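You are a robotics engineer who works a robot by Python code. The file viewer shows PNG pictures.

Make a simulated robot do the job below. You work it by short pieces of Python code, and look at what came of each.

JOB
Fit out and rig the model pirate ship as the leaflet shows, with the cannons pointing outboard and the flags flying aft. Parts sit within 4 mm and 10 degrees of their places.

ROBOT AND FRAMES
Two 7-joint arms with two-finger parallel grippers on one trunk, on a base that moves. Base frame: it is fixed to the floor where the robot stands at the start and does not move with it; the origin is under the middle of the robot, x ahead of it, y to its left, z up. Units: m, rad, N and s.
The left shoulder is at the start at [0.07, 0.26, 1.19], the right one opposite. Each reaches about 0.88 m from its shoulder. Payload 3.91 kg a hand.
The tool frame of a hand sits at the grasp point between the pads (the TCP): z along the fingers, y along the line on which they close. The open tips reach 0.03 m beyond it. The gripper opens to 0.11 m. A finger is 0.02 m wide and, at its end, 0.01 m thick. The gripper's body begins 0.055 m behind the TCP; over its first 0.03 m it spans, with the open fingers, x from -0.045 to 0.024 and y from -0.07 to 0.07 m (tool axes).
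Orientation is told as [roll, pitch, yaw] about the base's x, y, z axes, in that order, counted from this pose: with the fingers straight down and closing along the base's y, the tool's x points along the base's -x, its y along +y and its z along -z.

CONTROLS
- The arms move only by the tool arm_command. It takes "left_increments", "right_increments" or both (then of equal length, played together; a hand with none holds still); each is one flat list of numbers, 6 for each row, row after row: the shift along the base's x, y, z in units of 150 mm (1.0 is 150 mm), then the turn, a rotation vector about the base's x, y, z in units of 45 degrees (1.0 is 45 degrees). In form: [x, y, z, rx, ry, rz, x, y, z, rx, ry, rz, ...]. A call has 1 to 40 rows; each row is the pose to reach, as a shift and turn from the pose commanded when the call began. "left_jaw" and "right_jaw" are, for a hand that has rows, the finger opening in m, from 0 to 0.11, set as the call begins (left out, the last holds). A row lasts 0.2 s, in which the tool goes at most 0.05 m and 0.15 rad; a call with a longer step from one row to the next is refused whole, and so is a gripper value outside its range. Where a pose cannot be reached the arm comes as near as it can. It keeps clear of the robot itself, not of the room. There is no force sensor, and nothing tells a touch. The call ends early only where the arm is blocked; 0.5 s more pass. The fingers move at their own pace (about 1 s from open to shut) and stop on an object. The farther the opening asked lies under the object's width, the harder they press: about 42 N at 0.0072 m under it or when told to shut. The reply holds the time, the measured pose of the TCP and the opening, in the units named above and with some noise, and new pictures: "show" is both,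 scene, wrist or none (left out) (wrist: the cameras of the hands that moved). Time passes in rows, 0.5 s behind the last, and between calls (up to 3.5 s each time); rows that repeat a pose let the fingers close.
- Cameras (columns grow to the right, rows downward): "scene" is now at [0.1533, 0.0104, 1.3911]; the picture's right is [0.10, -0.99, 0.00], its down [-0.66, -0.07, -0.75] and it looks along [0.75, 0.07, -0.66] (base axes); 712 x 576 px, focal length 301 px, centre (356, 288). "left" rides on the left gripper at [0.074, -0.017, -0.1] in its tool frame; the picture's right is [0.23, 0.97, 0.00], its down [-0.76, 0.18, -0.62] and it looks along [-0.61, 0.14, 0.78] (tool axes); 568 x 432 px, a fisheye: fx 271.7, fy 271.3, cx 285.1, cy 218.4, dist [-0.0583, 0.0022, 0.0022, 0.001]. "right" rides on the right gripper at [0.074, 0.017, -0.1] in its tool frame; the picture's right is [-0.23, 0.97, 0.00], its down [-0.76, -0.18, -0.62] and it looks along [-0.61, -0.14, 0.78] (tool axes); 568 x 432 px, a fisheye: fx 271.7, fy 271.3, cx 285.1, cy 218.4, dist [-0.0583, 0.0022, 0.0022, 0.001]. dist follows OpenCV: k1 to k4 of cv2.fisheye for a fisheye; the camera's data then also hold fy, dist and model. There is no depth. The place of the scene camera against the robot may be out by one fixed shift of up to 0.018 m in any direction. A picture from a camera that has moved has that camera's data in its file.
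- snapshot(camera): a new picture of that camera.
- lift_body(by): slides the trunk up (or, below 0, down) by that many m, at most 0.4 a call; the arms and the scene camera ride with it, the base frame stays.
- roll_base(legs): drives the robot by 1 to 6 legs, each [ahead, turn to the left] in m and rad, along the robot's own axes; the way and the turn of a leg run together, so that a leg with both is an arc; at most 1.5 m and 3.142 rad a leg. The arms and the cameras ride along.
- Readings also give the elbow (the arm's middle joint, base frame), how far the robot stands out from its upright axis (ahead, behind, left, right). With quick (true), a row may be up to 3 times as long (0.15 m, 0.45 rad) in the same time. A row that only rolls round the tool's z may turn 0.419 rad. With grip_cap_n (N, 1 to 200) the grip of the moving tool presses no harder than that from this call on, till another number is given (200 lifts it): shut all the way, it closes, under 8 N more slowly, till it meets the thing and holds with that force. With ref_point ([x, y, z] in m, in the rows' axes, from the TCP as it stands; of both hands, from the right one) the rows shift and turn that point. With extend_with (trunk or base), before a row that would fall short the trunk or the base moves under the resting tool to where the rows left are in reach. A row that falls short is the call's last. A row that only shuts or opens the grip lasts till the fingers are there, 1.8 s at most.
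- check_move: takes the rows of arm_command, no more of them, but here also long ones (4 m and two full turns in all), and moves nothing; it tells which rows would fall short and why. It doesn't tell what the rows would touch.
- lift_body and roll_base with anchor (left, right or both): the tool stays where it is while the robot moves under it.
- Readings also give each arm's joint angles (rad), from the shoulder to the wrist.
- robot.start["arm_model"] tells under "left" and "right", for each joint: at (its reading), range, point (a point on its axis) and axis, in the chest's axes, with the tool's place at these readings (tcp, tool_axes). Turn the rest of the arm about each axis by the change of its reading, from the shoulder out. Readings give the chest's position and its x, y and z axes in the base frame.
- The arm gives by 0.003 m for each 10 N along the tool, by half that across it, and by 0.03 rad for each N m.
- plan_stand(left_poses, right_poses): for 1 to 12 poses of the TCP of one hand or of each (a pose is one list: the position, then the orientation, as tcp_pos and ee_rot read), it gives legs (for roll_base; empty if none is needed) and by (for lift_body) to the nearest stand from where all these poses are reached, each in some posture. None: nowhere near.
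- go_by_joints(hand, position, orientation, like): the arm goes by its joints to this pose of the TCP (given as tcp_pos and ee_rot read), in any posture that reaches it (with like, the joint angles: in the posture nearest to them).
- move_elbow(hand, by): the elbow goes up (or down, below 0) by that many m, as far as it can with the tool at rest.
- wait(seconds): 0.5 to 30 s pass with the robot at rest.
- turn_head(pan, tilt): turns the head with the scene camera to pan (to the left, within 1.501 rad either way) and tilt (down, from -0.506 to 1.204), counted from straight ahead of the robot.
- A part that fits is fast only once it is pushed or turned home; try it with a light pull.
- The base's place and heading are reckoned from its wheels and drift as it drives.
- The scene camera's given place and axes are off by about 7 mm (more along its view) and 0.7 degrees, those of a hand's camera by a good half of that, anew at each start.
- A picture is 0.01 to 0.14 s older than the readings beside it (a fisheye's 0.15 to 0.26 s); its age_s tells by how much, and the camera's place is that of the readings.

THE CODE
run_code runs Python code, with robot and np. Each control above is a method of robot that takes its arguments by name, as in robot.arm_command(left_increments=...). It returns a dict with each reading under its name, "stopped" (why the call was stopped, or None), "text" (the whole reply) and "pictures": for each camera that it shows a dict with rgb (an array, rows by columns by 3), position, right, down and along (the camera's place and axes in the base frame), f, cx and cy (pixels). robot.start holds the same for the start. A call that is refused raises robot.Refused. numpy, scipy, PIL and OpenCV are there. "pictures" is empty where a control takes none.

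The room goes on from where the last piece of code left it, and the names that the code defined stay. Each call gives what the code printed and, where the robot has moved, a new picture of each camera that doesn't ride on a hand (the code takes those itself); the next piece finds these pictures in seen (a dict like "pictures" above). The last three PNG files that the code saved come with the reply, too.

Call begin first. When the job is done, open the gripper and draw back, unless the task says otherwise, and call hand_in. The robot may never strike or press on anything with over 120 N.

Request:
begin()

```text
The code runs in /workdir/runs/start0.
time_s: 0.0
left_tcp_pos: [0.5589, 0.2961, 1.1603]
left_ee_rot: [0.0, 0.0, 0.0]
left_gripper_width: 0.1102
left_joint angles: [2.311, 0.466, -2.155, 1.461, -1.459, 0.663, 2.405]
left_elbow: [0.3425, 0.406, 1.4135]
right_tcp_pos: [0.361, -0.1368, 1.2091]
right_ee_rot: [0.001, 0.0, -0.001]
right_gripper_width: 0.1099
right_joint angles: [2.363, 0.414, -1.506, 2.143, -1.459, 0.815, -2.911]
right_elbow: [0.3191, -0.3829, 1.4461]
trunk travel left (down, up): [-0.7, 0.24]
robot x, y, heading: [-0.0027, -0.0019, -0.001]
stands out: [0.614, 0.284, 0.491, 0.445]
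chest position: [-0.0002, -0.0005, 1.1901]
chest axes: [[1.0, 0.0, -0.0002], [0.0, 1.0, 0.0], [0.0002, 0.0, 1.0]]
head pan, tilt: [0.099, 0.724]
at 0 s; pictures: scene
```

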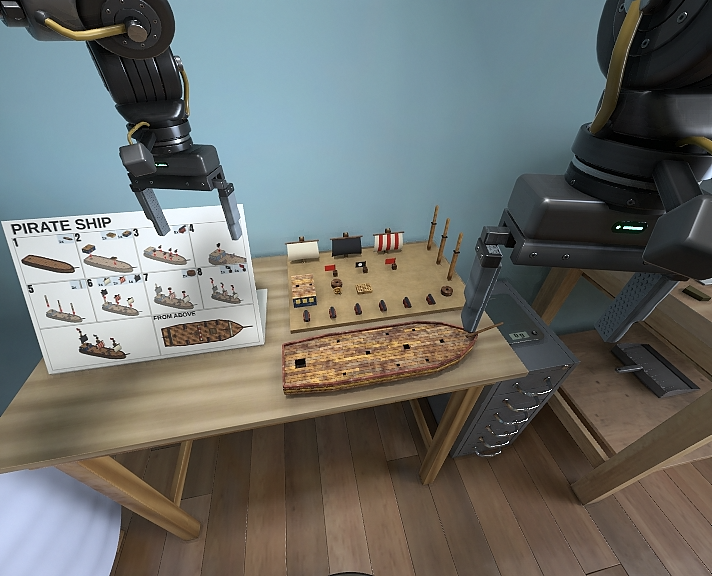

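```python
import numpy as np, cv2
from PIL import Image
print(robot.start.keys())
print(robot.start['text'])
print(robot.start['arm_model'])
for c in ['left','right','scene']:
    r=robot.snapshot(camera=c)
    p=r['pictures'][c]
    print({k:v for k,v in p.items() if k!='rgb'})
    im=Image.fromarray(p['rgb'])
    if c=='scene': im=im.crop((0,180,540,420)).resize((1620,720),Image.LANCZOS)
    im.save(c+'.png')
print(r.keys())
```

```text
dict_keys(['stopped', 'text', 'time_s', 'left_tcp_pos', 'left_ee_rot', 'left_gripper_width', 'left_joint angles', 'left_elbow', 'right_tcp_pos', 'right_ee_rot', 'right_gripper_width', 'right_joint angles', 'right_elbow', 'trunk travel left (down, up)', 'robot x, y, heading', 'stands out', 'chest position', 'chest axes', 'head pan, tilt', 'pictures', 'arm_model'])
time_s: 0.0
left_tcp_pos: [0.5589, 0.2961, 1.1603]
left_ee_rot: [0.0, 0.0, 0.0]
left_gripper_width: 0.1102
left_joint angles: [2.311, 0.466, -2.155, 1.461, -1.459, 0.663, 2.405]
left_elbow: [0.3425, 0.406, 1.4135]
right_tcp_pos: [0.361, -0.1368, 1.2091]
right_ee_rot: [0.001, 0.0, -0.001]
right_gripper_width: 0.1099
right_joint angles: [2.363, 0.414, -1.506, 2.143, -1.459, 0.815, -2.911]
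right_elbow: [0.3191, -0.3829, 1.4461]
trunk travel left (down, up): [-0.7, 0.24]
robot x, y, heading: [-0.0027, -0.0019, -0.001]
stands out: [0.614, 0.284, 0.491, 0.445]
chest position: [-0.0002, -0.0005, 1.1901]
chest axes: [[1.0, 0.0, -0.0002], [0.0, 1.0, 0.0], [0.0002, 0.0, 1.0]]
head pan, tilt: [0.099, 0.724]
{'left': {'at': [2.31116, 0.4667, -2.15566, 1.46049, -1.45997, 0.6634, 2.40524], 'range': [[-1.15192, 2.96706], [-0.40143, 2.56563], [-2.56563, 2.56563], [0.03491, 2.51327], [-1.46608, 1.46608], [-2.00713, 2.00713], [-3.00197, 3.00197]], 'point': [[0.0698, 0.1877, 0.0001], [0.0698, 0.2601, 0.0001], [0.1446, 0.3112, 0.0685], [0.3394, 0.4072, 0.2233], [0.5241, 0.2634, 0.2222], [0.5595, 0.2955, 0.1611], [0.5595, 0.2955, 0.1061]], 'axis': [[0.0, -1.0, 0.0], [-0.6747, 0.0, 0.7381], [-0.6592, -0.4499, -0.6026], [0.3792, 0.4931, -0.783], [-0.5837, -0.5291, -0.6159], [-0.6716, 0.7409, 0.0], [-0.0001, 0.0, 1.0]], 'slides': [False, False, False, False, False, False, False], 'tcp': [0.5595, 0.2955, -0.0289], 'tool_axes': [[-1.0, -0.0001, -0.0001], [-0.0001, 1.0, 0.0], [0.0001, 0.0, -1.0]]}, 'right': {'at': [2.36387, 0.41382, -1.50674, 2.14326, -1.45997, 0.81472, -2.91034], 'range': [[-1.15192, 2.96706], [-0.40143, 2.56563], [-2.56563, 2.56563], [0.03491, 2.51327], [-1.46608, 1.46608], [-2.00713, 2.00713], [-3.00197, 3.00197]], 'point': [[0.0698, -0.1878, 0.0001], [0.0698, -0.2602, 0.0001], [0.1427, -0.3059, 0.0741], [0.3202, -0.384, 0.2572], [0.3061, -0.1504, 0.2623], [0.3611, -0.1374, 0.2091], [0.3611, -0.1374, 0.1541]], 'axis': [[0.0, -1.0, 0.0], [0.7126, 0.0, -0.7016], [0.6423, -0.4021, 0.6525], [-0.7292, -0.0586, 0.6818], [0.6677, 0.1569, 0.7277], [-0.2294, 0.9733, 0.0006], [0.0001, 0.0006, -1.0]], 'slides': [False, False, False, False, False, False, False], 'tcp': [0.3611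, -0.1373, 0.0191], 'tool_axes': [[-1.0, -0.0003, -0.0001], [-0.0003, 1.0, 0.0006], [0.0001, 0.0006, -1.0]]}}
{'position': array([0.4866, 0.2802, 1.2606]), 'right': array([-0.2273,  0.9738, -0.0018]), 'down': array([0.7613, 0.1788, 0.6233]), 'along': array([ 0.6073,  0.1403, -0.7819]), 'f': 271.7, 'cx': 285.1, 'cy': 218.4, 'fy': 271.3, 'dist': array([-0.0583,  0.0022,  0.0022,  0.001 ]), 'model': 'fisheye', 'age_s': 0.192}
{'position': array([ 0.2857, -0.1199,  1.3072]), 'right': array([0.2269, 0.9739, 0.0011]), 'down': array([ 0.7615, -0.178 ,  0.6232]), 'along': array([ 0.6071, -0.1405, -0.7821]), 'f': 271.7, 'cx': 285.1, 'cy': 218.4, 'fy': 271.3, 'dist': array([-0.0583,  0.0022,  0.0022,  0.001 ]), 'model': 'fisheye', 'age_s': 0.173}
{'position': array([0.1533, 0.0104, 1.3911]), 'right': array([ 0.0997, -0.995 ,  0.    ]), 'down': array([-0.6593, -0.0661, -0.749 ]), 'along': array([ 0.7453,  0.0746, -0.6626]), 'f': 300.7, 'cx': 356.0, 'cy': 288.0, 'age_s': 0.044}
dict_keys(['stopped', 'text', 'taken', 'pictures'])
at 0 s; pictures: left.png, right.png, scene.png
```

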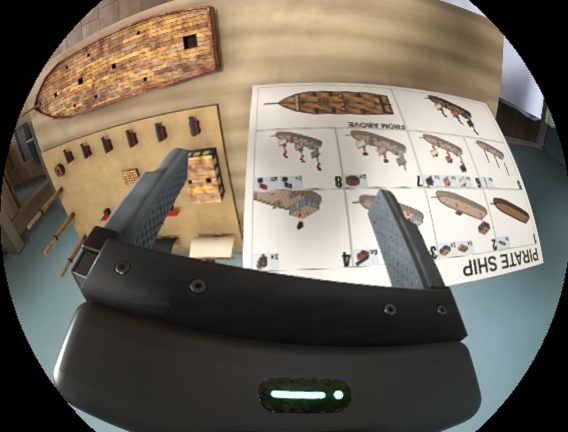

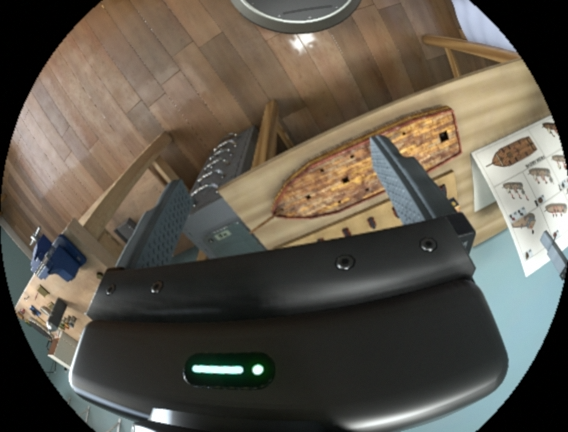

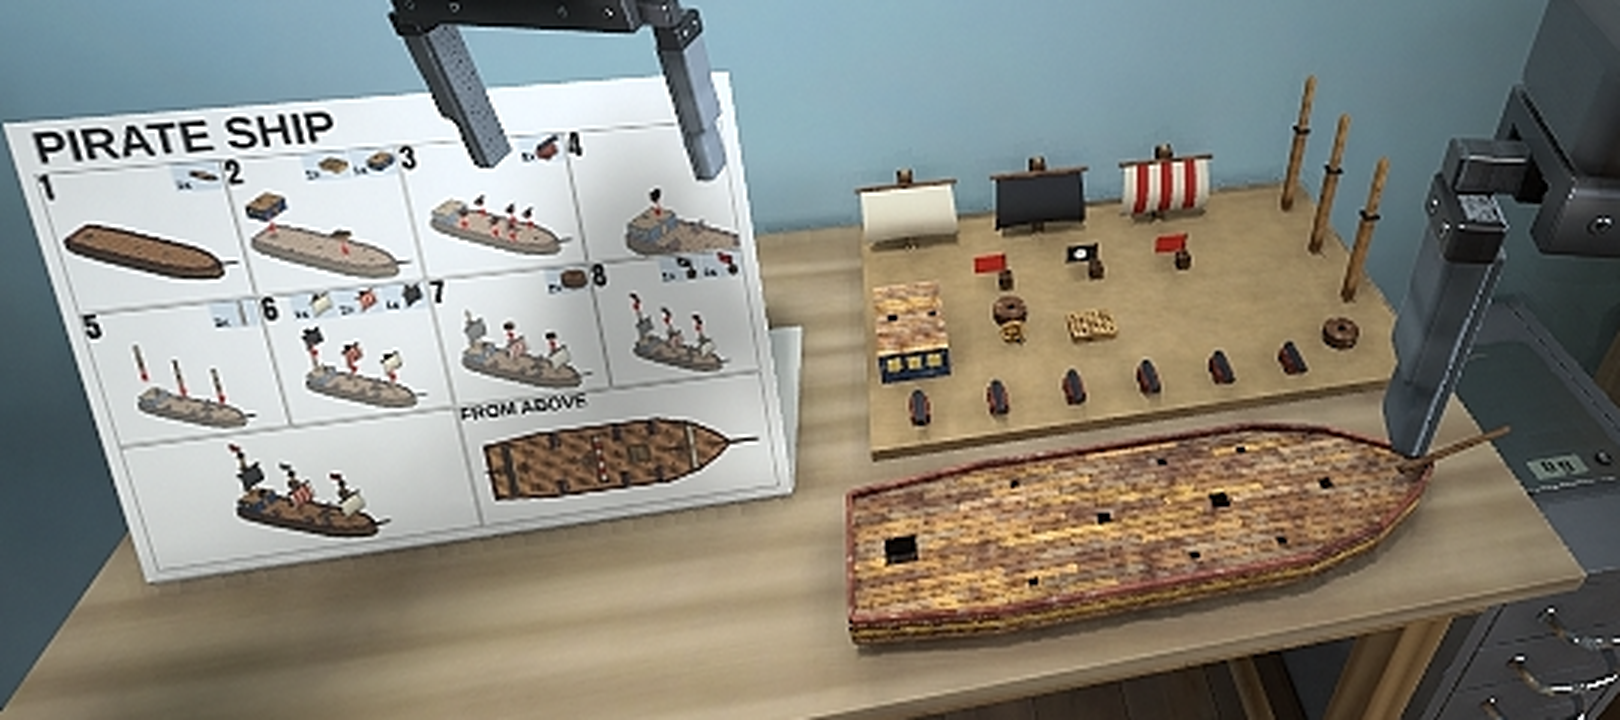

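```python
helpers = r'''
import numpy as np, cv2
from PIL import Image, ImageDraw
from scipy.spatial.transform import Rotation as Rot
from scipy.optimize import least_squares
np.set_printoptions(precision=4, suppress=True, linewidth=150)
R0=np.diag([-1.,1.,-1.])
def rpy2R(rpy): return Rot.from_euler('xyz',rpy).as_matrix()@R0
def R2rpy(R): return Rot.from_matrix(R@R0.T).as_euler('xyz')
def Rz(a): return Rot.from_euler('z',a,degrees=True).as_matrix()
def Ry(a): return Rot.from_euler('y',a,degrees=True).as_matrix()
def Rx(a): return Rot.from_euler('x',a,degrees=True).as_matrix()
def camR(p):
    M=np.array([p['right'],p['down'],p['along']],float).T
    u,s,vt=np.linalg.svd(M); return u@vt
def project(p,P):
    P=np.asarray(P,float); X=(P-np.array(p['position']))@camR(p)
    if p.get('model')=='fisheye':
        r=np.hypot(X[...,0],X[...,1]); th=np.arctan2(r,X[...,2]); k=p['dist']
        td=th*(1+k[0]*th**2+k[1]*th**4+k[2]*th**6+k[3]*th**8); s=td/np.maximum(r,1e-12)
        return np.stack([p['cx']+p['f']*s*X[...,0],p['cy']+p['fy']*s*X[...,1]],-1)
    z=np.maximum(X[...,2],1e-6)
    return np.stack([p['cx']+p['f']*X[...,0]/z,p['cy']+p['f']*X[...,1]/z],-1)
def ray(p,uv):
    u,v=uv
    if p.get('model')=='fisheye':
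        x=(u-p['cx'])/p['f']; y=(v-p['cy'])/p['fy']; td=np.hypot(x,y); th=td; k=p['dist']
        for i in range(20):
            f=th*(1+k[0]*th**2+k[1]*th**4+k[2]*th**6+k[3]*th**8)-td
            th-=f/(1+3*k[0]*th**2+5*k[1]*th**4+7*k[2]*th**6+9*k[3]*th**8)
        d=np.array([np.sin(th)*x/max(td,1e-12),np.sin(th)*y/max(td,1e-12),np.cos(th)])
    else:
        d=np.array([(u-p['cx'])/p['f'],(v-p['cy'])/p['f'],1]); d/=np.linalg.norm(d)
    return camR(p)@d
def onz(p,uv,z):
    d=ray(p,uv); o=np.array(p['position']); return o+d*(z-o[2])/d[2]
def tri(obs):
    A=np.zeros((3,3)); b=np.zeros(3)
    for p,uv in obs:
        d=ray(p,uv); M=np.eye(3)-np.outer(d,d); A+=M; b+=M@np.array(p['position'])
    X=np.linalg.solve(A,b)
    return X,[np.round(project(p,X)-np.array(uv),1) for p,uv in obs]
def planeview(p,o,ex,ey,w,h,res):
    # o: 3D point at picture centre; ex: picture right; ey: picture down; w,h in m
    nx=int(round(w/res)); ny=int(round(h/res))
    gx,gy=np.meshgrid((np.arange(nx)-nx/2)*res,(np.arange(ny)-ny/2)*res)
    P=np.array(o)+gx[...,None]*np.array(ex)+gy[...,None]*np.array(ey)
    uv=project(p,P).astype(np.float32)
    return cv2.remap(p['rgb'],uv[...,0],uv[...,1],cv2.INTER_CUBIC)
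def virt(p,target,f=900,W=1000,H=800,up=(0,0,1)):
    a=np.array(target,float)-np.array(p['position']); a/=np.linalg.norm(a)
    r=np.cross(a,np.array(up,float)); r/=np.linalg.norm(r); d=np.cross(a,r)
    gx,gy=np.meshgrid((np.arange(W)-W/2)/f,(np.arange(H)-H/2)/f)
    P=np.array(p['position'])+a+gx[...,None]*r+gy[...,None]*d
    uv=project(p,P).astype(np.float32)
    return dict(rgb=cv2.remap(p['rgb'],uv[...,0],uv[...,1],cv2.INTER_CUBIC),position=np.array(p['position']),right=r,down=d,along=a,f=f,cx=W/2,cy=H/2)
def save(a,name):
    if isinstance(a,dict): a=a['rgb']
    Image.fromarray(np.ascontiguousarray(a)).save(name if name.endswith('.png') else name+'.png')
def snap(c,n=1):
    ps=[robot.snapshot(camera=c)['pictures'][c] for i in range(n)]
    p=dict(ps[-1])
    if n>1:
        p['rgb']=np.clip(np.mean([q['rgb'].astype(float) for q in ps],0)+.5,0,255).astype(np.uint8)
        for k in ['position','right','down','along']: p[k]=np.mean([q[k] for q in ps],0)
    return p
'''
open('helpers.py','w').write(helpers); exec(helpers)
S0=snap('scene');L0=snap('left');Rr0=snap('right')
print(tri([(S0,(300.3,362.7)),(L0,(190,42)),(Rr0,(444,136))]))
print('leaflet bottom right',tri([(S0,(264,344.5)),(L0,(251,84))]))
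print('leaflet bottom left',tri([(S0,(49,374)),(L0,(492,103))]))
print('leaflet top left',tri([(S0,(1.5,221)),(L0,(543,262))]))
print('tray fl',tri([(S0,(290.5,331)),(L0,(218,104))]))
a=[robot.snapshot(camera='left')['pictures']['left'] for i in range(3)]
print([x['position'] for x in a],[x['along'] for x in a], np.abs(a[0]['rgb'].astype(float)-a[1]['rgb']).mean())
```

```text
(array([0.5011, 0.1515, 0.8698]), [array([ 4. , -0.5]), array([ 4.9, -3.6]), array([1.4, 2.1])])
leaflet bottom right (array([0.5592, 0.252 , 0.8496]), [array([ 3.5, -2.5]), array([ 5.1, -3.3])])
leaflet bottom left (array([0.4396, 0.6845, 0.8392]), [array([0.2, 0. ]), array([0.1, 0. ])])
leaflet top left (array([0.6081, 0.7512, 1.0973]), [array([1.3, 1.3]), array([0.7, 1.2])])
tray fl (array([0.6015, 0.2049, 0.8506]), [array([ 2.2, -2. ]), array([ 3.4, -2.6])])
[array([0.4866, 0.2802, 1.2606]), array([0.4866, 0.2802, 1.2606]), array([0.4866, 0.2802, 1.2606])] [array([ 0.6073,  0.1403, -0.7819]), array([ 0.6073,  0.1403, -0.7819]), array([ 0.6073,  0.1403, -0.7819])] 2.050989773517649
at 0 s; pictures: none, as the robot has not moved
```

```python
h2=r'''
ST={'last':None}
CMD={}
LOG=[]
def upd(r):
    if 'left_tcp_pos' in r: ST['last']=r
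    return r
def meas(h,r=None):
    r=r or ST['last']
    return np.array(r[h+'_tcp_pos'],float),rpy2R(r[h+'_ee_rot'])
def sync(h):
    CMD[h]=meas(h)
def mkrows(h,wps,step=0.03,rstep=0.12,hold=0):
    p0,Q0=CMD[h]; rows=[]; pp,Qp=p0,Q0
    for p,Q in wps:
        p=np.array(p,float); Q=Qp if Q is None else Q
        rv=Rot.from_matrix(Q@Qp.T).as_rotvec()
        n=max(1,int(np.ceil(np.linalg.norm(p-pp)/step-1e-6)),int(np.ceil(np.linalg.norm(rv)/rstep-1e-6)))
        for i in range(1,n+1):
            s=i/n; rows.append((pp+(p-pp)*s,Rot.from_rotvec(rv*s).as_matrix()@Qp))
        pp,Qp=p,Q
    rows+= [rows[-1]]*hold
    return rows
def flat(h,rows):
    p0,Q0=CMD[h]
    return [float(x) for p,Q in rows for x in list((p-p0)/0.15)+list(Rot.from_matrix(Q@Q0.T).as_rotvec()/(np.pi/4))]
def path(h,wps,jaw=None,step=0.03,rstep=0.12,hold=0,quiet=False,**kw):
    rows=mkrows(h,wps,step,rstep,hold)
    while rows:
        part,rows=rows[:40],rows[40:]
        a={h+'_increments':flat(h,part)}
        if jaw is not None: a[h+'_jaw']=float(jaw)
        r=upd(robot.arm_command(**a,**kw))
        CMD[h]=part[-1]
        p,Q=meas(h); e=p-CMD[h][0]; er=Rot.from_matrix(Q@CMD[h][1].T).as_rotvec()
        LOG.append((h,CMD[h],r))
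        if r['stopped'] or np.linalg.norm(e)>0.012:
            print('!! STOP',r['stopped'],'err',e,er); print(r['text']); sync(h); raise RuntimeError('stopped')
    if not quiet: print(h,'at',p,'err mm',np.round(e*1e3,1),'rot deg',np.round(np.degrees(er),2),'w',r[h+'_gripper_width'],'t',r['time_s'])
    return r
def mv(h,p=None,Q=None,**kw):
    return path(h,[(CMD[h][0] if p is None else p,Q)],**kw)
def rel(h,d,**kw): return mv(h,CMD[h][0]+np.array(d,float),**kw)
def grip(h,w,hold=3,**kw): return mv(h,jaw=w,hold=hold,**kw)
def chk(h,wps):
    rows=mkrows(h,wps,0.05,0.15)
    if len(rows)>40: rows=mkrows(h,wps,0.15,0.45)
    r=robot.check_move(**{h+'_increments':flat(h,rows)}); print(r['text']); return r
def joints(h): return np.array(ST['last'][h+'_joint angles'])
'''
open('h2.py','w').write(h2); exec(h2)
upd(robot.start); sync('left'); sync('right')
print(robot.start['left_tcp_pos'],robot.start['left_joint angles'])
for i in range(4):
    r=upd(robot.wait(seconds=0.5)); print(r['left_tcp_pos'],r['left_ee_rot'],r['right_tcp_pos'],r['right_ee_rot'],r['robot x, y, heading'],r['chest position'])
LB0=np.array([0.4396,0.6845,0.84]); LB1=np.array([0.5592,0.252,0.84]); LT0=np.array([0.6081,0.7512,1.0973])
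lx=(LB1-LB0)/np.linalg.norm(LB1-LB0); lu=LT0-LB0; lu-=lx*(lu@lx); LH=np.linalg.norm(lu); lu/=LH; ln=np.cross(lx,lu); print(lx,lu,ln,LH)
Lc=(LB0+LB1)/2+lu*LH/2
CAMOFF={'left':np.array([0.074,-0.017,-0.1]),'right':np.array([0.074,0.017,-0.1])}
Qv=Rz(5)@Ry(-35)@R0
cam=Lc+ln*0.27
tcp=cam-Qv@CAMOFF['left']; print(tcp,(tcp-Lc)@ln)
chk('left',[(tcp,Qv)])
```

```text
[0.5589, 0.2961, 1.1603] [2.311, 0.466, -2.155, 1.461, -1.459, 0.663, 2.405]
[0.5589, 0.2961, 1.1602] [0.0, 0.0, 0.0] [0.361, -0.1367, 1.2092] [0.001, 0.0, -0.001] [-0.0027, -0.0019, -0.001] [-0.0002, -0.0005, 1.1901]
[0.5589, 0.2961, 1.1602] [0.0, 0.0, 0.0] [0.361, -0.1368, 1.2091] [0.001, 0.0, -0.001] [-0.0027, -0.0019, -0.001] [-0.0002, -0.0005, 1.1901]
[0.5589, 0.2961, 1.1602] [0.0, 0.0, 0.0] [0.361, -0.1368, 1.2091] [0.001, 0.0, -0.001] [-0.0027, -0.0019, -0.001] [-0.0002, -0.0005, 1.1901]
[0.5589, 0.2961, 1.1602] [0.0, 0.0, 0.0] [0.361, -0.1368, 1.2091] [0.001, 0.0, -0.001] [-0.0027, -0.0019, -0.001] [-0.0002, -0.0005, 1.1901]
[ 0.2665 -0.9638  0.    ] [0.5529 0.1529 0.8191] [-0.7895 -0.2183  0.5736] 0.31411615021595024
[0.4891 0.4605 1.0841] 0.149800662282524
every row is in reach
at 2 s; pictures: scene
```

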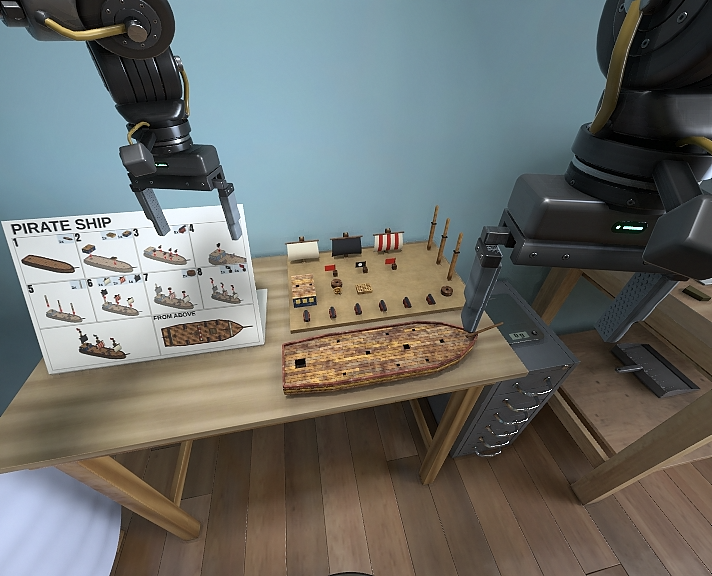

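```python
Qv=Rz(10)@Ry(-42)@R0
tcp=cam-Qv@CAMOFF['left']
mv('left',tcp,Qv)
robot.wait(seconds=0.5)
L1=snap('left',4); save(L1,'left')
save(planeview(L1,Lc,lx,-lu,0.5,0.36,0.00035),'leaf')
```

```text
left at [0.4906 0.4717 1.1001] err mm [0.4 0.5 1.4] rot deg [-0.14 -0.2   0.05] w 0.1102 t 4.7
at 5 s; pictures: scene, left.png, leaf.png
```

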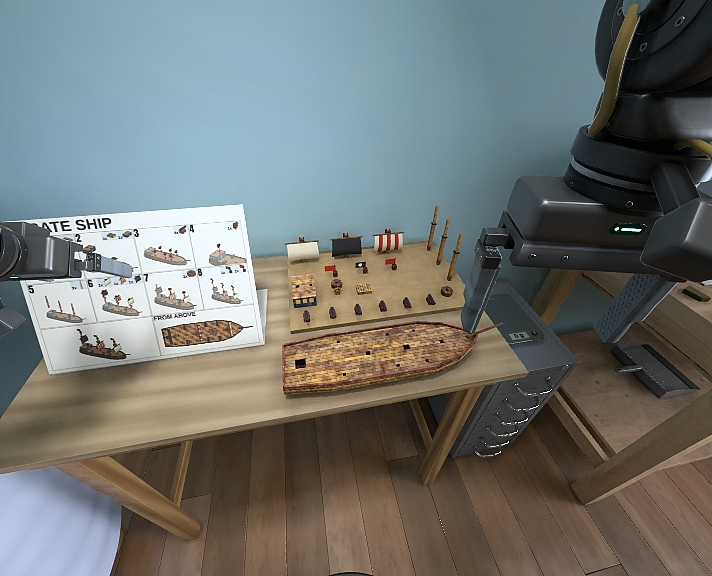

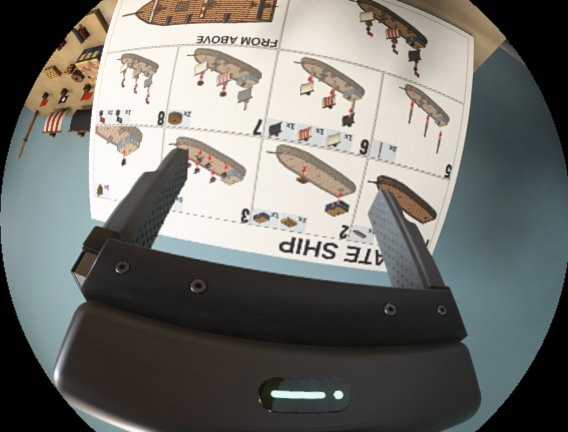

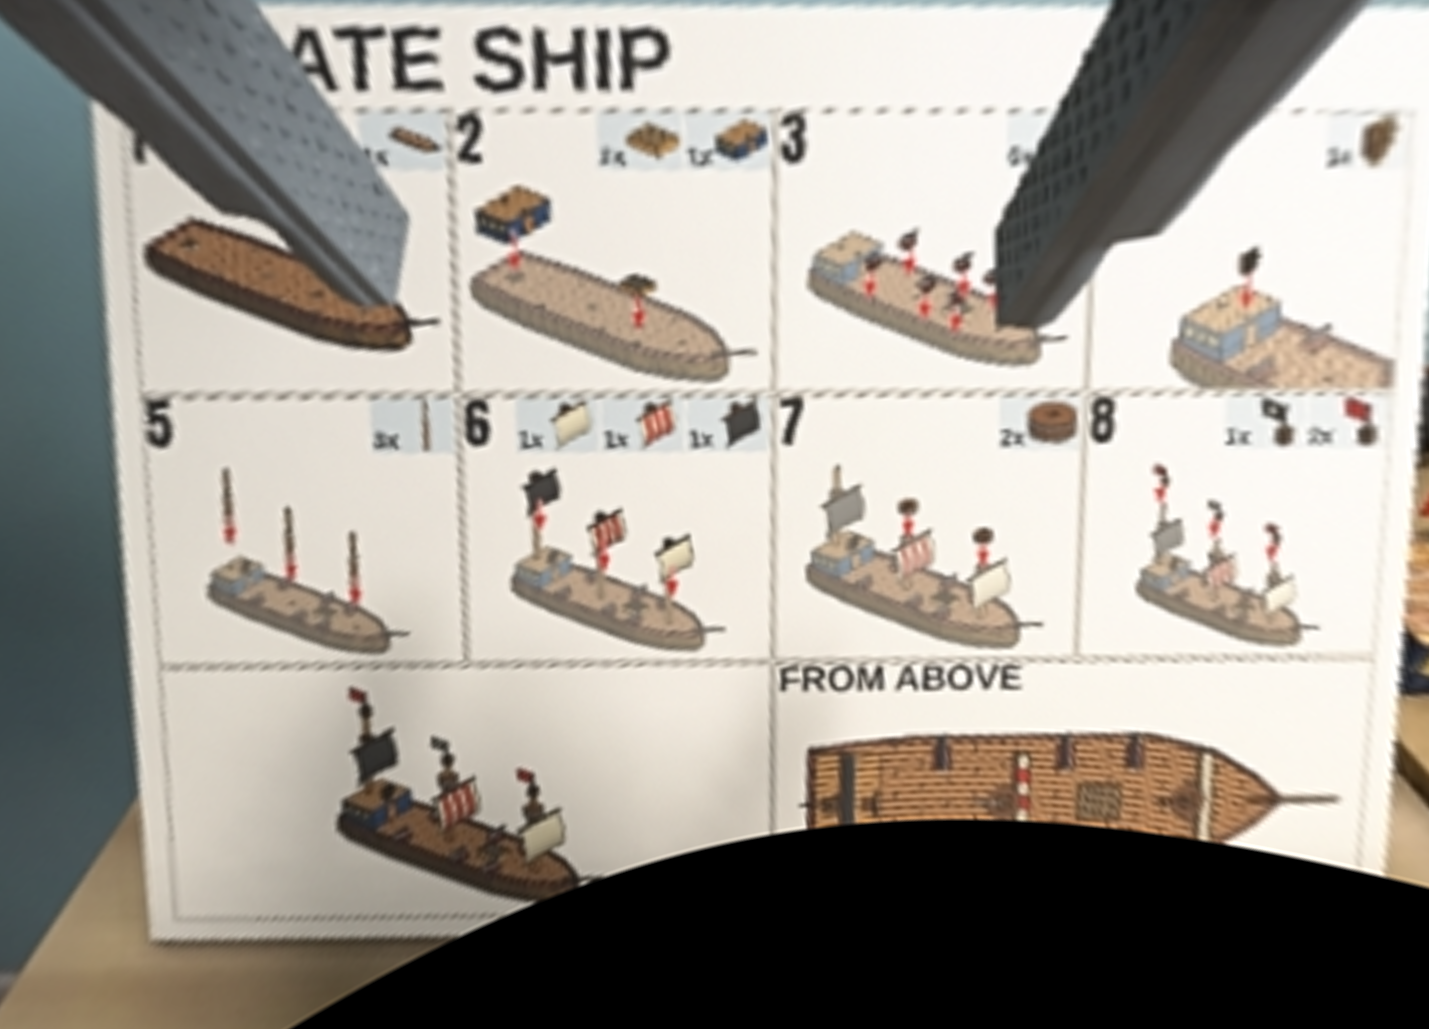

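```python
def match3(pa,pb,o,ex,ey,w,h,res,ratio=0.8):
    A=planeview(pa,o,ex,ey,w,h,res);B=planeview(pb,o,ex,ey,w,h,res)
    s=cv2.SIFT_create()
    ka,da=s.detectAndCompute(cv2.cvtColor(A,cv2.COLOR_RGB2GRAY),None);kb,db=s.detectAndCompute(cv2.cvtColor(B,cv2.COLOR_RGB2GRAY),None)
    out=[]
    for m,n in cv2.BFMatcher().knnMatch(da,db,k=2):
        if m.distance<ratio*n.distance:
            a=np.array(ka[m.queryIdx].pt);b=np.array(kb[m.trainIdx].pt)
            f=lambda q:o+(q[0]-A.shape[1]/2)*res*np.array(ex)+(q[1]-A.shape[0]/2)*res*np.array(ey)
            if np.linalg.norm(a-b)*res<0.06: out.append((project(pa,f(a)),project(pb,f(b))))
    return out
M=match3(L0,L1,Lc,lx,-lu,0.5,0.36,0.0008)
X=[]
for a,b in M:
    x,e=tri([(L0,a),(L1,b)])
    if np.abs(e).max()<4: X.append(x)
X=np.array(X); print(len(M),len(X))
uvw=np.c_[(X-Lc)@lx,(X-Lc)@lu,(X-Lc)@ln]
f=least_squares(lambda c:uvw[:,0]*c[0]+uvw[:,1]*c[1]+c[2]-uvw[:,2],[0,0,0],loss='cauchy',f_scale=0.002); print(f.x,np.median(np.abs(f.fun)))
c=f.x; Lc2=Lc+ln*c[2]; lx2=lx+ln*c[0]; lx2/=np.linalg.norm(lx2); lu2=lu+ln*c[1]; lu2-=lx2*(lu2@lx2); lu2/=np.linalg.norm(lu2); ln2=np.cross(lx2,lu2); print(Lc2,lx2,lu2,ln2)
save(planeview(L1,Lc2,lx2,-lu2,0.5,0.36,0.0005),'leaf')
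```

```text
253 233
[-0.0084  0.0942  0.0187] 0.00026413746847051
[0.5714 0.4882 0.9794] [ 0.2732 -0.9619 -0.0048] [0.4766 0.131  0.8693] [-0.8356 -0.2398  0.4942]
at 5 s; pictures: leaf.png
```

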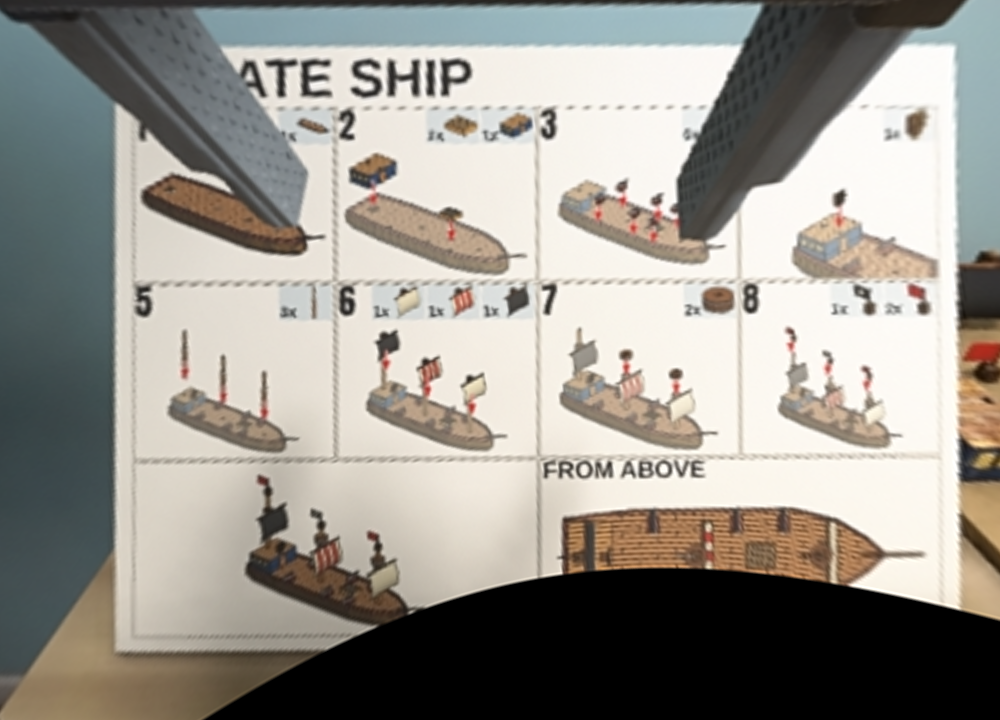

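```python
Lc,lx,lu,ln=Lc2,lx2,lu2,ln2
def leaflook(u,v,name,w=0.2,h=0.11,res=0.00018,tilt=8,clear=0.03):
    z=-ln*np.cos(np.radians(tilt))+lu*np.sin(np.radians(tilt)); y=-lx; x=np.cross(y,z); Q=np.c_[x,y,z]
    T=Lc+lx*u+lu*v
    d=Q@np.array([-0.2,0.08,1.0]); d/=np.linalg.norm(d)
    for dist in np.arange(0.1,0.3,0.002):
        tcp=T-d*dist-Q@CAMOFF['left']
        tips=[tcp+Q@np.array([a,b,0.03]) for a in(-.01,.01) for b in(-.065,.065)]
        if min((t-Lc)@ln for t in tips)>clear: break
    print('tcp',tcp,'cam',T-d*dist,dist)
    mv('left',tcp,Q); robot.wait(seconds=0.5)
    p=snap('left',4); save(planeview(p,T,lx,-lu,w,h,res),name); return p
LP={}
LP[2]=leaflook(-0.035,0.083,'p2',w=0.16)
LP[4]=leaflook(0.13,0.083,'p4')
```

```text
tcp [0.565  0.5267 1.1122] cam [0.4539 0.4777 1.0802] 0.16000000000000006
left at [0.5678 0.5238 1.1119] err mm [ 2.8 -2.9 -0.3] rot deg [-0.03  0.02 -0.03] w 0.1102 t 7.2
tcp [0.6101 0.368  1.1114] cam [0.499  0.3189 1.0794] 0.16000000000000006
left at [0.6105 0.3775 1.1127] err mm [0.4 9.5 1.3] rot deg [-0.05  0.01 -0.2 ] w 0.1102 t 9.7
at 10 s; pictures: scene, p2.png, p4.png
```

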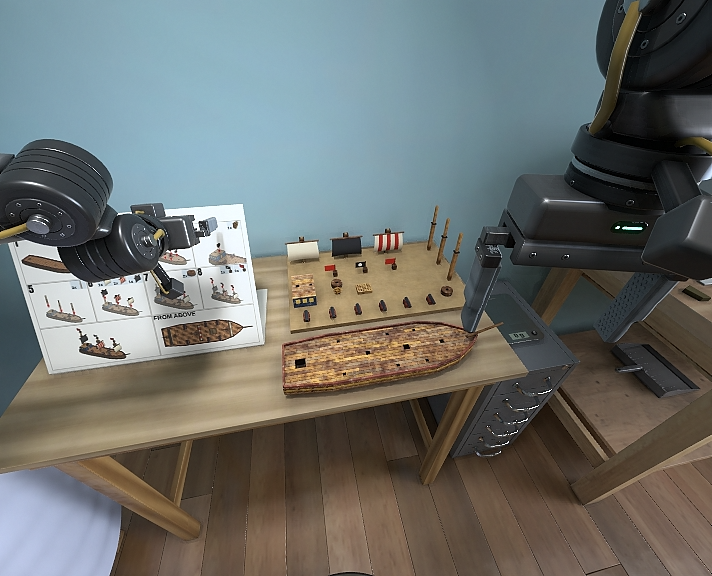

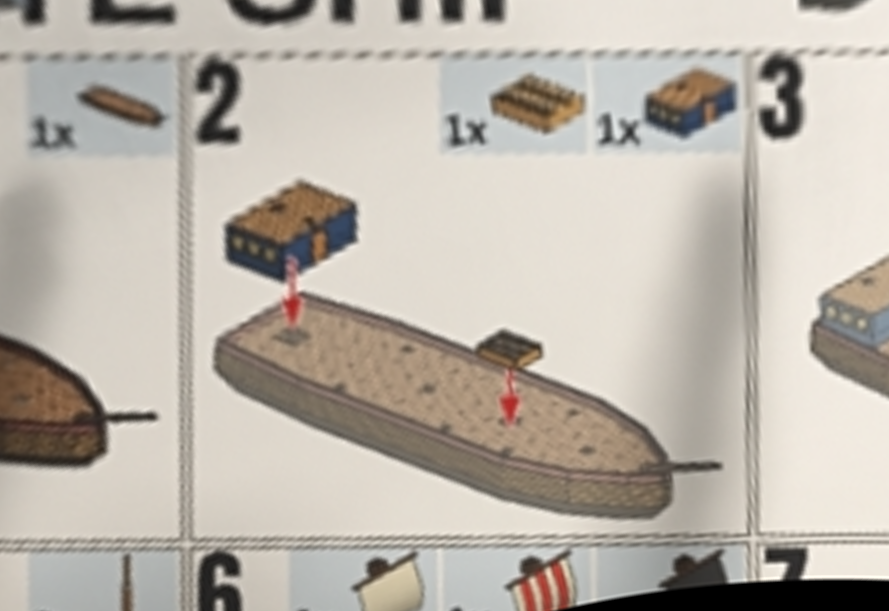

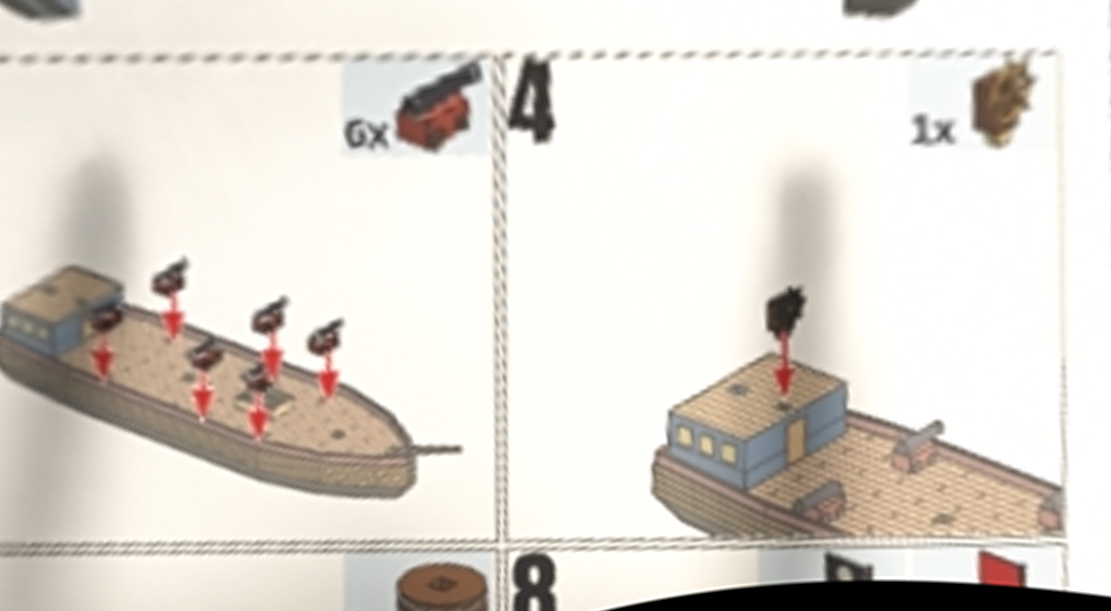

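```python
r=upd(robot.wait(seconds=0.5)); print(meas('left')[0]-CMD['left'][0])
import re
h2=h2.replace("np.linalg.norm(e)>0.012","np.linalg.norm(e)>0.03"); _s=(ST,CMD,LOG); exec(h2); ST,CMD,LOG=_s
LP[8]=leaflook(0.12,-0.005,'p8')
LP[6]=leaflook(-0.08,-0.005,'p6')
```

```text
[0.0007 0.0097 0.0009]
tcp [0.5654 0.3661 1.035 ] cam [0.4543 0.317  1.003 ] 0.16000000000000006
!! STOP None err [0.04   0.0111 0.0682] [-0.0014 -0.002  -0.0123]
time_s: 11.4
left_tcp_pos: [0.6054, 0.3772, 1.1032]
left_ee_rot: [0.008, -1.195, 0.257]
left_gripper_width: 0.1102
left_joint angles: [1.789, 0.934, -1.642, 2.171, -1.45, -1.023, 2.997]
left_elbow: [0.3152, 0.5456, 1.239]
left hand out of reach, approached as far as the arm can: row 1 (row 1: joint 5, 7 at its end (1 is at the shoulder); short by 0.022 m and 0.0 rad)
right_tcp_pos: [0.3611, -0.1368, 1.2091]
right_ee_rot: [0.001, 0.0, -0.001]
right_gripper_width: 0.1099
right_joint angles: [2.367, 0.414, -1.508, 2.14, -1.463, 0.817, -2.915]
right_elbow: [0.3213, -0.3795, 1.4481]
left joints allow a turn about the tool's z of: [5.934, 0.0]
trunk travel left (down, up): [-0.7, 0.24]
robot x, y, heading: [-0.0027, -0.0019, -0.001]
stands out: [0.653, 0.284, 0.613, 0.444]
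chest position: [0.0005, -0.0008, 1.1889]
chest axes: [[1.0, 0.0, -0.0001], [0.0, 1.0, 0.0], [0.0001, 0.0, 1.0]]
head pan, tilt: [0.099, 0.724]
Traceback (most recent call last):
  File "code7", line 5, in <module>
    LP[8]=leaflook(0.12,-0.005,'p8')
          ~~~~~~~~^^^^^^^^^^^^^^^^^^
  File "code6", line 12, in leaflook
    mv('left',tcp,Q); robot.wait(seconds=0.5)
    ~~^^^^^^^^^^^^^^
RuntimeError: stopped
at 11 s; pictures: scene
```

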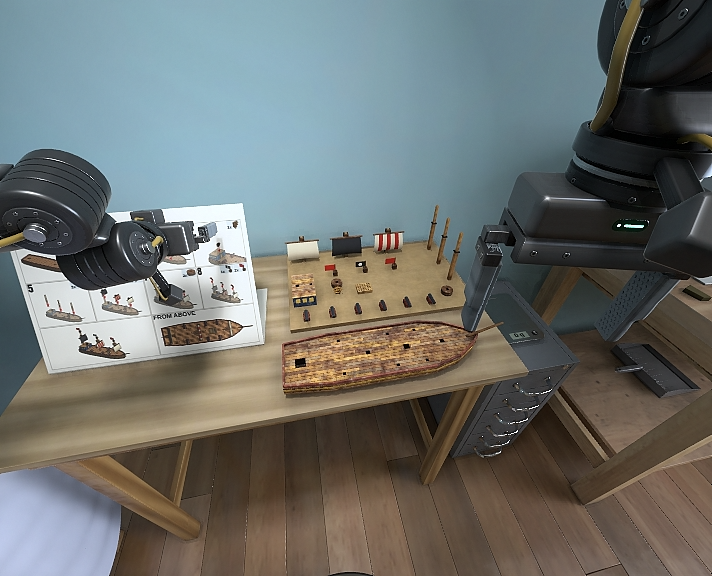

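```python
h3=r'''
AM=robot.start['arm_model']
def _rod(a,t):
    K=np.array([[0,-a[2],a[1]],[a[2],0,-a[0]],[-a[1],a[0],0]]); return np.eye(3)+np.sin(t)*K+(1-np.cos(t))*K@K
_AM={h:dict(at=np.array(m['at']),pt=np.array(m['point']),ax=np.array(m['axis'])/np.linalg.norm(m['axis'],axis=1)[:,None],tcp=np.array(m['tcp']),T=np.array(m['tool_axes']).T,rng=np.array(m['range'])) for h,m in AM.items()}
def chest():
    r=ST['last']; return np.array(r['chest position']),np.array(r['chest axes']).T
def fk(h,q,ch=None,full=False):
    m=_AM[h]; c,C=ch or chest(); R=C.copy(); t=c.copy(); pts=[];axs=[]
    for i in range(7):
        pts.append(R@m['pt'][i]+t); axs.append(R@m['ax'][i])
        Ri=_rod(m['ax'][i],q[i]-m['at'][i]); t=t+R@(m['pt'][i]-Ri@m['pt'][i]); R=R@Ri
    p=R@m['tcp']+t; Q=R@m['T']
    return (p,Q,np.array(pts),np.array(axs)) if full else (p,Q)
def ik(h,p,Q,q0,ch=None,it=150,center=0.3):
    rng=_AM[h]['rng']; q=np.clip(np.array(q0,float),rng[:,0],rng[:,1]); mid=rng.mean(1); half=(rng[:,1]-rng[:,0])/2
    for k in range(it):
        pp,QQ,pts,axs=fk(h,q,ch,True)
        e=np.r_[p-pp,0.3*Rot.from_matrix(Q@QQ.T).as_rotvec()]
        J=np.r_[np.cross(axs,pp-pts).T,0.3*axs.T]
        Jp=J.T@np.linalg.inv(J@J.T+1e-4*np.eye(6))
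        m=np.minimum(q-rng[:,0],rng[:,1]-q); g=-np.sign(q-mid)*np.exp(-m/0.25)*center*(k<it-25)
        dq=Jp@e+(np.eye(7)-np.linalg.pinv(J)@J)@g
        dq*=min(1,0.3/max(np.abs(dq).max(),1e-9)); q=np.clip(q+dq,rng[:,0],rng[:,1])
        if np.abs(dq).max()<1e-4: break
    return q,np.linalg.norm(e),np.minimum(q-rng[:,0],rng[:,1]-q).min()
def iks(h,p,Q,ch=None,n=14,seed=0):
    rs=np.random.RandomState(seed); rng=_AM[h]['rng']; out=[]
    for i in range(n):
        q0=joints(h) if i==0 else rng[:,0]+(rng[:,1]-rng[:,0])*rs.uniform(.15,.85,7)
        q,e,m=ik(h,np.array(p,float),Q,q0,ch)
        if e<1e-3 and not any(np.abs(q-o[0]).max()<0.25 for o in out): out.append((q,m,fk(h,q,ch,True)[2][3]))
    return sorted(out,key=lambda o:-o[1])
def gbj(h,p,Q,like=None):
    a=dict(hand=h,position=[float(x) for x in p],orientation=[float(x) for x in R2rpy(Q)])
    if like is not None: a['like']=[float(x) for x in like]
    r=upd(robot.go_by_joints(**a)); print(h,'gbj',r['stopped'],meas(h)[0],joints(h)); sync(h); return r
def lift(by,**kw):
    r=upd(robot.lift_body(by=float(by),**kw)); sync('left'); sync('right'); print('lift',r['stopped'],r['chest position'],r['left_tcp_pos'],r['right_tcp_pos']); return r
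'''
open('h3.py','w').write(h3); exec(h3)
print(fk('left',joints('left')),meas('left'))
Qc=CMD['left'][1]
for tcp in [(0.5654,0.3661,1.035),(0.51,0.56,1.035),(0.52,0.37,0.96),(0.47,0.56,0.96)]:
  for dz in [0,-0.1]:
    print(tcp,dz)
    c,C=chest()
    for o in iks('left',tcp,Qc,(c+[0,0,dz],C)): print('   ',o)
```

```text
(array([0.6064, 0.377 , 1.1034]), array([[-0.3559, -0.2605,  0.8975],
       [-0.0942,  0.9655,  0.2429],
       [-0.9298,  0.0019, -0.3681]])) (array([0.6054, 0.3772, 1.1032]), array([[-0.355 , -0.2614,  0.8976],
       [-0.0933,  0.9652,  0.2442],
       [-0.9302,  0.0029, -0.367 ]]))
(0.5654, 0.3661, 1.035) 0
    (array([ 0.556 ,  0.8744, -0.7299,  2.3096,  0.6056, -1.4885,  0.5604]), np.float64(0.20366051382355588), array([0.2265, 0.5363, 0.9816]))
    (array([ 0.4109,  0.7175, -0.4199,  2.3097,  0.3268, -1.4885,  0.5615]), np.float64(0.20361651742451325), array([0.2136, 0.4985, 0.9314]))
    (array([ 0.3414,  0.5288, -0.1619,  2.3097,  0.0328, -1.4885,  0.5625]), np.float64(0.20359129613486315), array([0.2095, 0.4459, 0.8891]))
    (array([ 2.0748,  0.5967, -2.4668,  2.3094, -1.3825, -1.1931, -2.583 ]), np.float64(0.08362990803678239), array([0.3656, 0.4559, 1.3242]))
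    (array([ 2.1048, -0.4014,  2.5305,  2.3097,  0.1941, -1.1928, -2.5774]), np.float64(0.0), array([0.3891, 0.1279, 1.3479]))
(0.5654, 0.3661, 1.035) -0.1
    (array([ 0.6425,  0.5243, -0.2441,  2.3447,  0.3616, -1.7943,  0.2192]), np.float64(0.1685291590397413), array([0.293 , 0.4422, 0.8419]))
    (array([ 2.3435,  0.7172, -2.3406,  2.3512, -1.3097, -0.914 , -2.8634]), np.float64(0.138551250243097), array([0.3001, 0.4912, 1.2828]))
    (array([ 2.3928, -0.3809,  2.4181,  2.3456,  0.5958, -0.9303, -2.9909]), np.float64(0.011083128332654013), array([0.3317, 0.1378, 1.3361]))
(0.51, 0.56, 1.035) 0
    (array([-0.2858,  1.2014,  0.4603,  2.168 , -0.6534, -0.7795,  1.6477]), np.float64(0.3452222183732294), array([0.0622, 0.6172, 1.0624]))
    (array([ 1.1292,  1.6586, -1.4019,  2.1741, -0.1587, -0.7572,  1.7627]), np.float64(0.33912677342972275), array([0.0701, 0.6389, 1.1949]))
    (array([ 0.3448,  1.7101, -0.7278,  2.1746, -0.0354, -0.7559,  1.7919]), np.float64(0.3386947358957473), array([0.0813, 0.6369, 1.227 ]))
    (array([ 0.8447, -0.0712,  1.0116,  2.1684,  0.6386, -1.7542, -1.4907]), np.float64(0.2528941311651334), array([0.3649, 0.2587, 0.9496]))
    (array([ 1.324 , -0.1762,  1.7289,  2.1721, -0.4163, -1.7465, -1.243 ]), np.float64(0.2251889243334269), array([0.4356, 0.2232, 1.092 ]))
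(0.51, 0.56, 1.035) -0.1
    (array([-0.285 ,  1.4636,  0.6673,  2.1948, -0.9896, -0.6714,  2.086 ]), np.float64(0.3184272750115671), array([0.0878, 0.6376, 1.0616]))
    (array([ 1.441 ,  1.6359, -1.1914,  2.1983, -0.8291, -0.6598,  2.1061]), np.float64(0.3150122825937136), array([0.076 , 0.6388, 1.0999]))
    (array([ 0.4435,  1.7769, -0.3972,  2.2026, -0.5842, -0.6461,  2.1391]), np.float64(0.3107174417207781), array([0.0681, 0.6321, 1.1606]))
    (array([ 0.8951,  0.0881,  0.8406,  2.2057,  0.2967, -1.9095, -0.9615]), np.float64(0.09762645381246737), array([0.3758, 0.3157, 0.8708]))
    (array([ 0.7893,  0.2053,  0.6674,  2.2028,  0.5795, -1.9167, -1.0017]), np.float64(0.09039164255074206), array([0.3477, 0.3553, 0.8482]))
(0.52, 0.37, 0.96) 0
    (array([ 0.1089,  0.1326, -0.0508,  2.3563,  0.7338, -1.2299, -0.4637]), np.float64(0.15698695123667772), array([0.142 , 0.3078, 0.8193]))
    (array([ 1.3133,  1.0787, -1.654 ,  2.3579, -0.9361, -1.4898,  2.6257]), np.float64(0.15538649765339496), array([0.269 , 0.5781, 1.1341]))
(0.52, 0.37, 0.96) -0.1
    (array([ 0.3277,  0.6013, -0.1954,  2.4717,  0.2423, -1.6275,  0.4321]), np.float64(0.04158053958923302), array([0.2008, 0.4684, 0.8002]))
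    (array([ 0.715 ,  1.0764, -0.9649,  2.4779,  0.6109, -1.586 ,  0.7715]), np.float64(0.035388829662300836), array([0.2162, 0.5802, 0.9481]))
    (array([ 1.0144,  1.1518, -1.3667,  2.4805,  0.7118, -1.5677,  0.8706]), np.float64(0.03272492259117543), array([0.228 , 0.5926, 0.9984]))
    (array([-1.0295,  2.2691,  0.2398,  2.495 ,  1.0926, -1.4641,  1.312 ]), np.float64(0.018298475591223884), array([0.2992, 0.5444, 1.1914]))
(0.47, 0.56, 0.96) 0
    (array([-0.3584,  0.8306,  0.5603,  2.1778, -0.5636, -0.7423,  1.2245]), np.float64(0.3354536232486063), array([0.0098, 0.5498, 0.9522]))
    (array([ 0.3067,  1.6633, -1.0891,  2.1785,  0.5138, -0.7395,  1.4496]), np.float64(0.334797098478548), array([0.0818, 0.6386, 1.2005]))
    (array([ 0.7433,  1.6513, -1.4816,  2.1792,  0.4635, -0.737 ,  1.4393]), np.float64(0.33410687286930596), array([0.0727, 0.6389, 1.1906]))
    (array([ 1.3523, -0.1187,  1.9525,  2.1824, -0.0933, -1.7814, -1.78  ]), np.float64(0.22575420600127738), array([0.4379, 0.2432, 1.0956]))
(0.47, 0.56, 0.96) -0.1
    (array([-0.4679,  1.185 ,  0.7696,  2.2849, -0.8567, -0.7454,  1.8035]), np.float64(0.22840459290224846), array([0.0351, 0.618 , 0.9697]))
    (array([ 1.208 ,  1.7788, -1.4119,  2.2865, -0.2496, -0.7396,  1.8247]), np.float64(0.2267338261111873), array([0.0271, 0.6359, 1.1107]))
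    (array([ 0.5282,  1.8497, -0.9409,  2.2868,  0.0022, -0.7391,  1.8339]), np.float64(0.2265195392144328), array([0.0458, 0.63  , 1.1673]))
    (array([ 1.3486, -0.1293,  1.6915,  2.2866, -0.352 , -1.9112, -1.295 ]), np.float64(0.0959465716350052), array([0.4394, 0.2411, 1.0018]))
    (array([ 0.7337,  0.0492,  0.9065,  2.2857,  0.665 , -1.9137, -1.3318]), np.float64(0.09345975367271508), array([0.3369, 0.3024, 0.8221]))
at 11 s; pictures: none, as the robot has not moved
```

```python
def leafpose(u,v,tilt=8,clear=0.03,roll=0):
    z=-ln*np.cos(np.radians(tilt))+lu*np.sin(np.radians(tilt)); y=-lx; x=np.cross(y,z); Q=np.c_[x,y,z]@Rz(roll)
    T=Lc+lx*u+lu*v
    d=Q@np.array([-0.2,0.08,1.0]); d/=np.linalg.norm(d)
    for dist in np.arange(0.1,0.3,0.002):
        tcp=T-d*dist-Q@CAMOFF['left']
        tips=[tcp+Q@np.array([a,b,0.03]) for a in(-.01,.01) for b in(-.065,.065)]
        if min((t-Lc)@ln for t in tips)>clear: break
    return tcp,Q,T,T-d*dist
def leaflook(u,v,name,w=0.2,h=0.11,res=0.00018,**kw):
    tcp,Q,T,cam=leafpose(u,v,**kw); print(tcp,cam)
    r=chk('left',[(tcp,Q)])
    if 'every row is in reach' not in r['text']: return None
    mv('left',tcp,Q); upd(robot.wait(seconds=0.5)); print(joints('left'))
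    p=snap('left',4); save(planeview(p,T,lx,-lu,w,h,res),name); return p
LP[6]=leaflook(-0.06,0.0,'p6')
LP[9]=leaflook(-0.085,-0.085,'p9',tilt=0,w=0.14,res=0.00014)
```

```text
[0.5186 0.5399 1.0402] [0.4075 0.4908 1.0082]
every row is in reach
left at [0.5228 0.5378 1.0383] err mm [ 4.2 -2.1 -1.9] rot deg [0.01 0.27 0.18] w 0.1102 t 13.3
[ 1.47   1.585 -1.655  2.197 -0.316 -0.855  1.857]
[0.4761 0.5538 0.9722] [0.362  0.5038 0.9572]
every row is in reach
left at [0.4837 0.5527 0.9714] err mm [ 7.6 -1.1 -0.8] rot deg [0.02 0.17 0.27] w 0.1102 t 14.9
[ 1.349  1.646 -1.735  2.192 -0.204 -0.789  1.805]
at 15 s; pictures: scene, p6.png, p9.png
```

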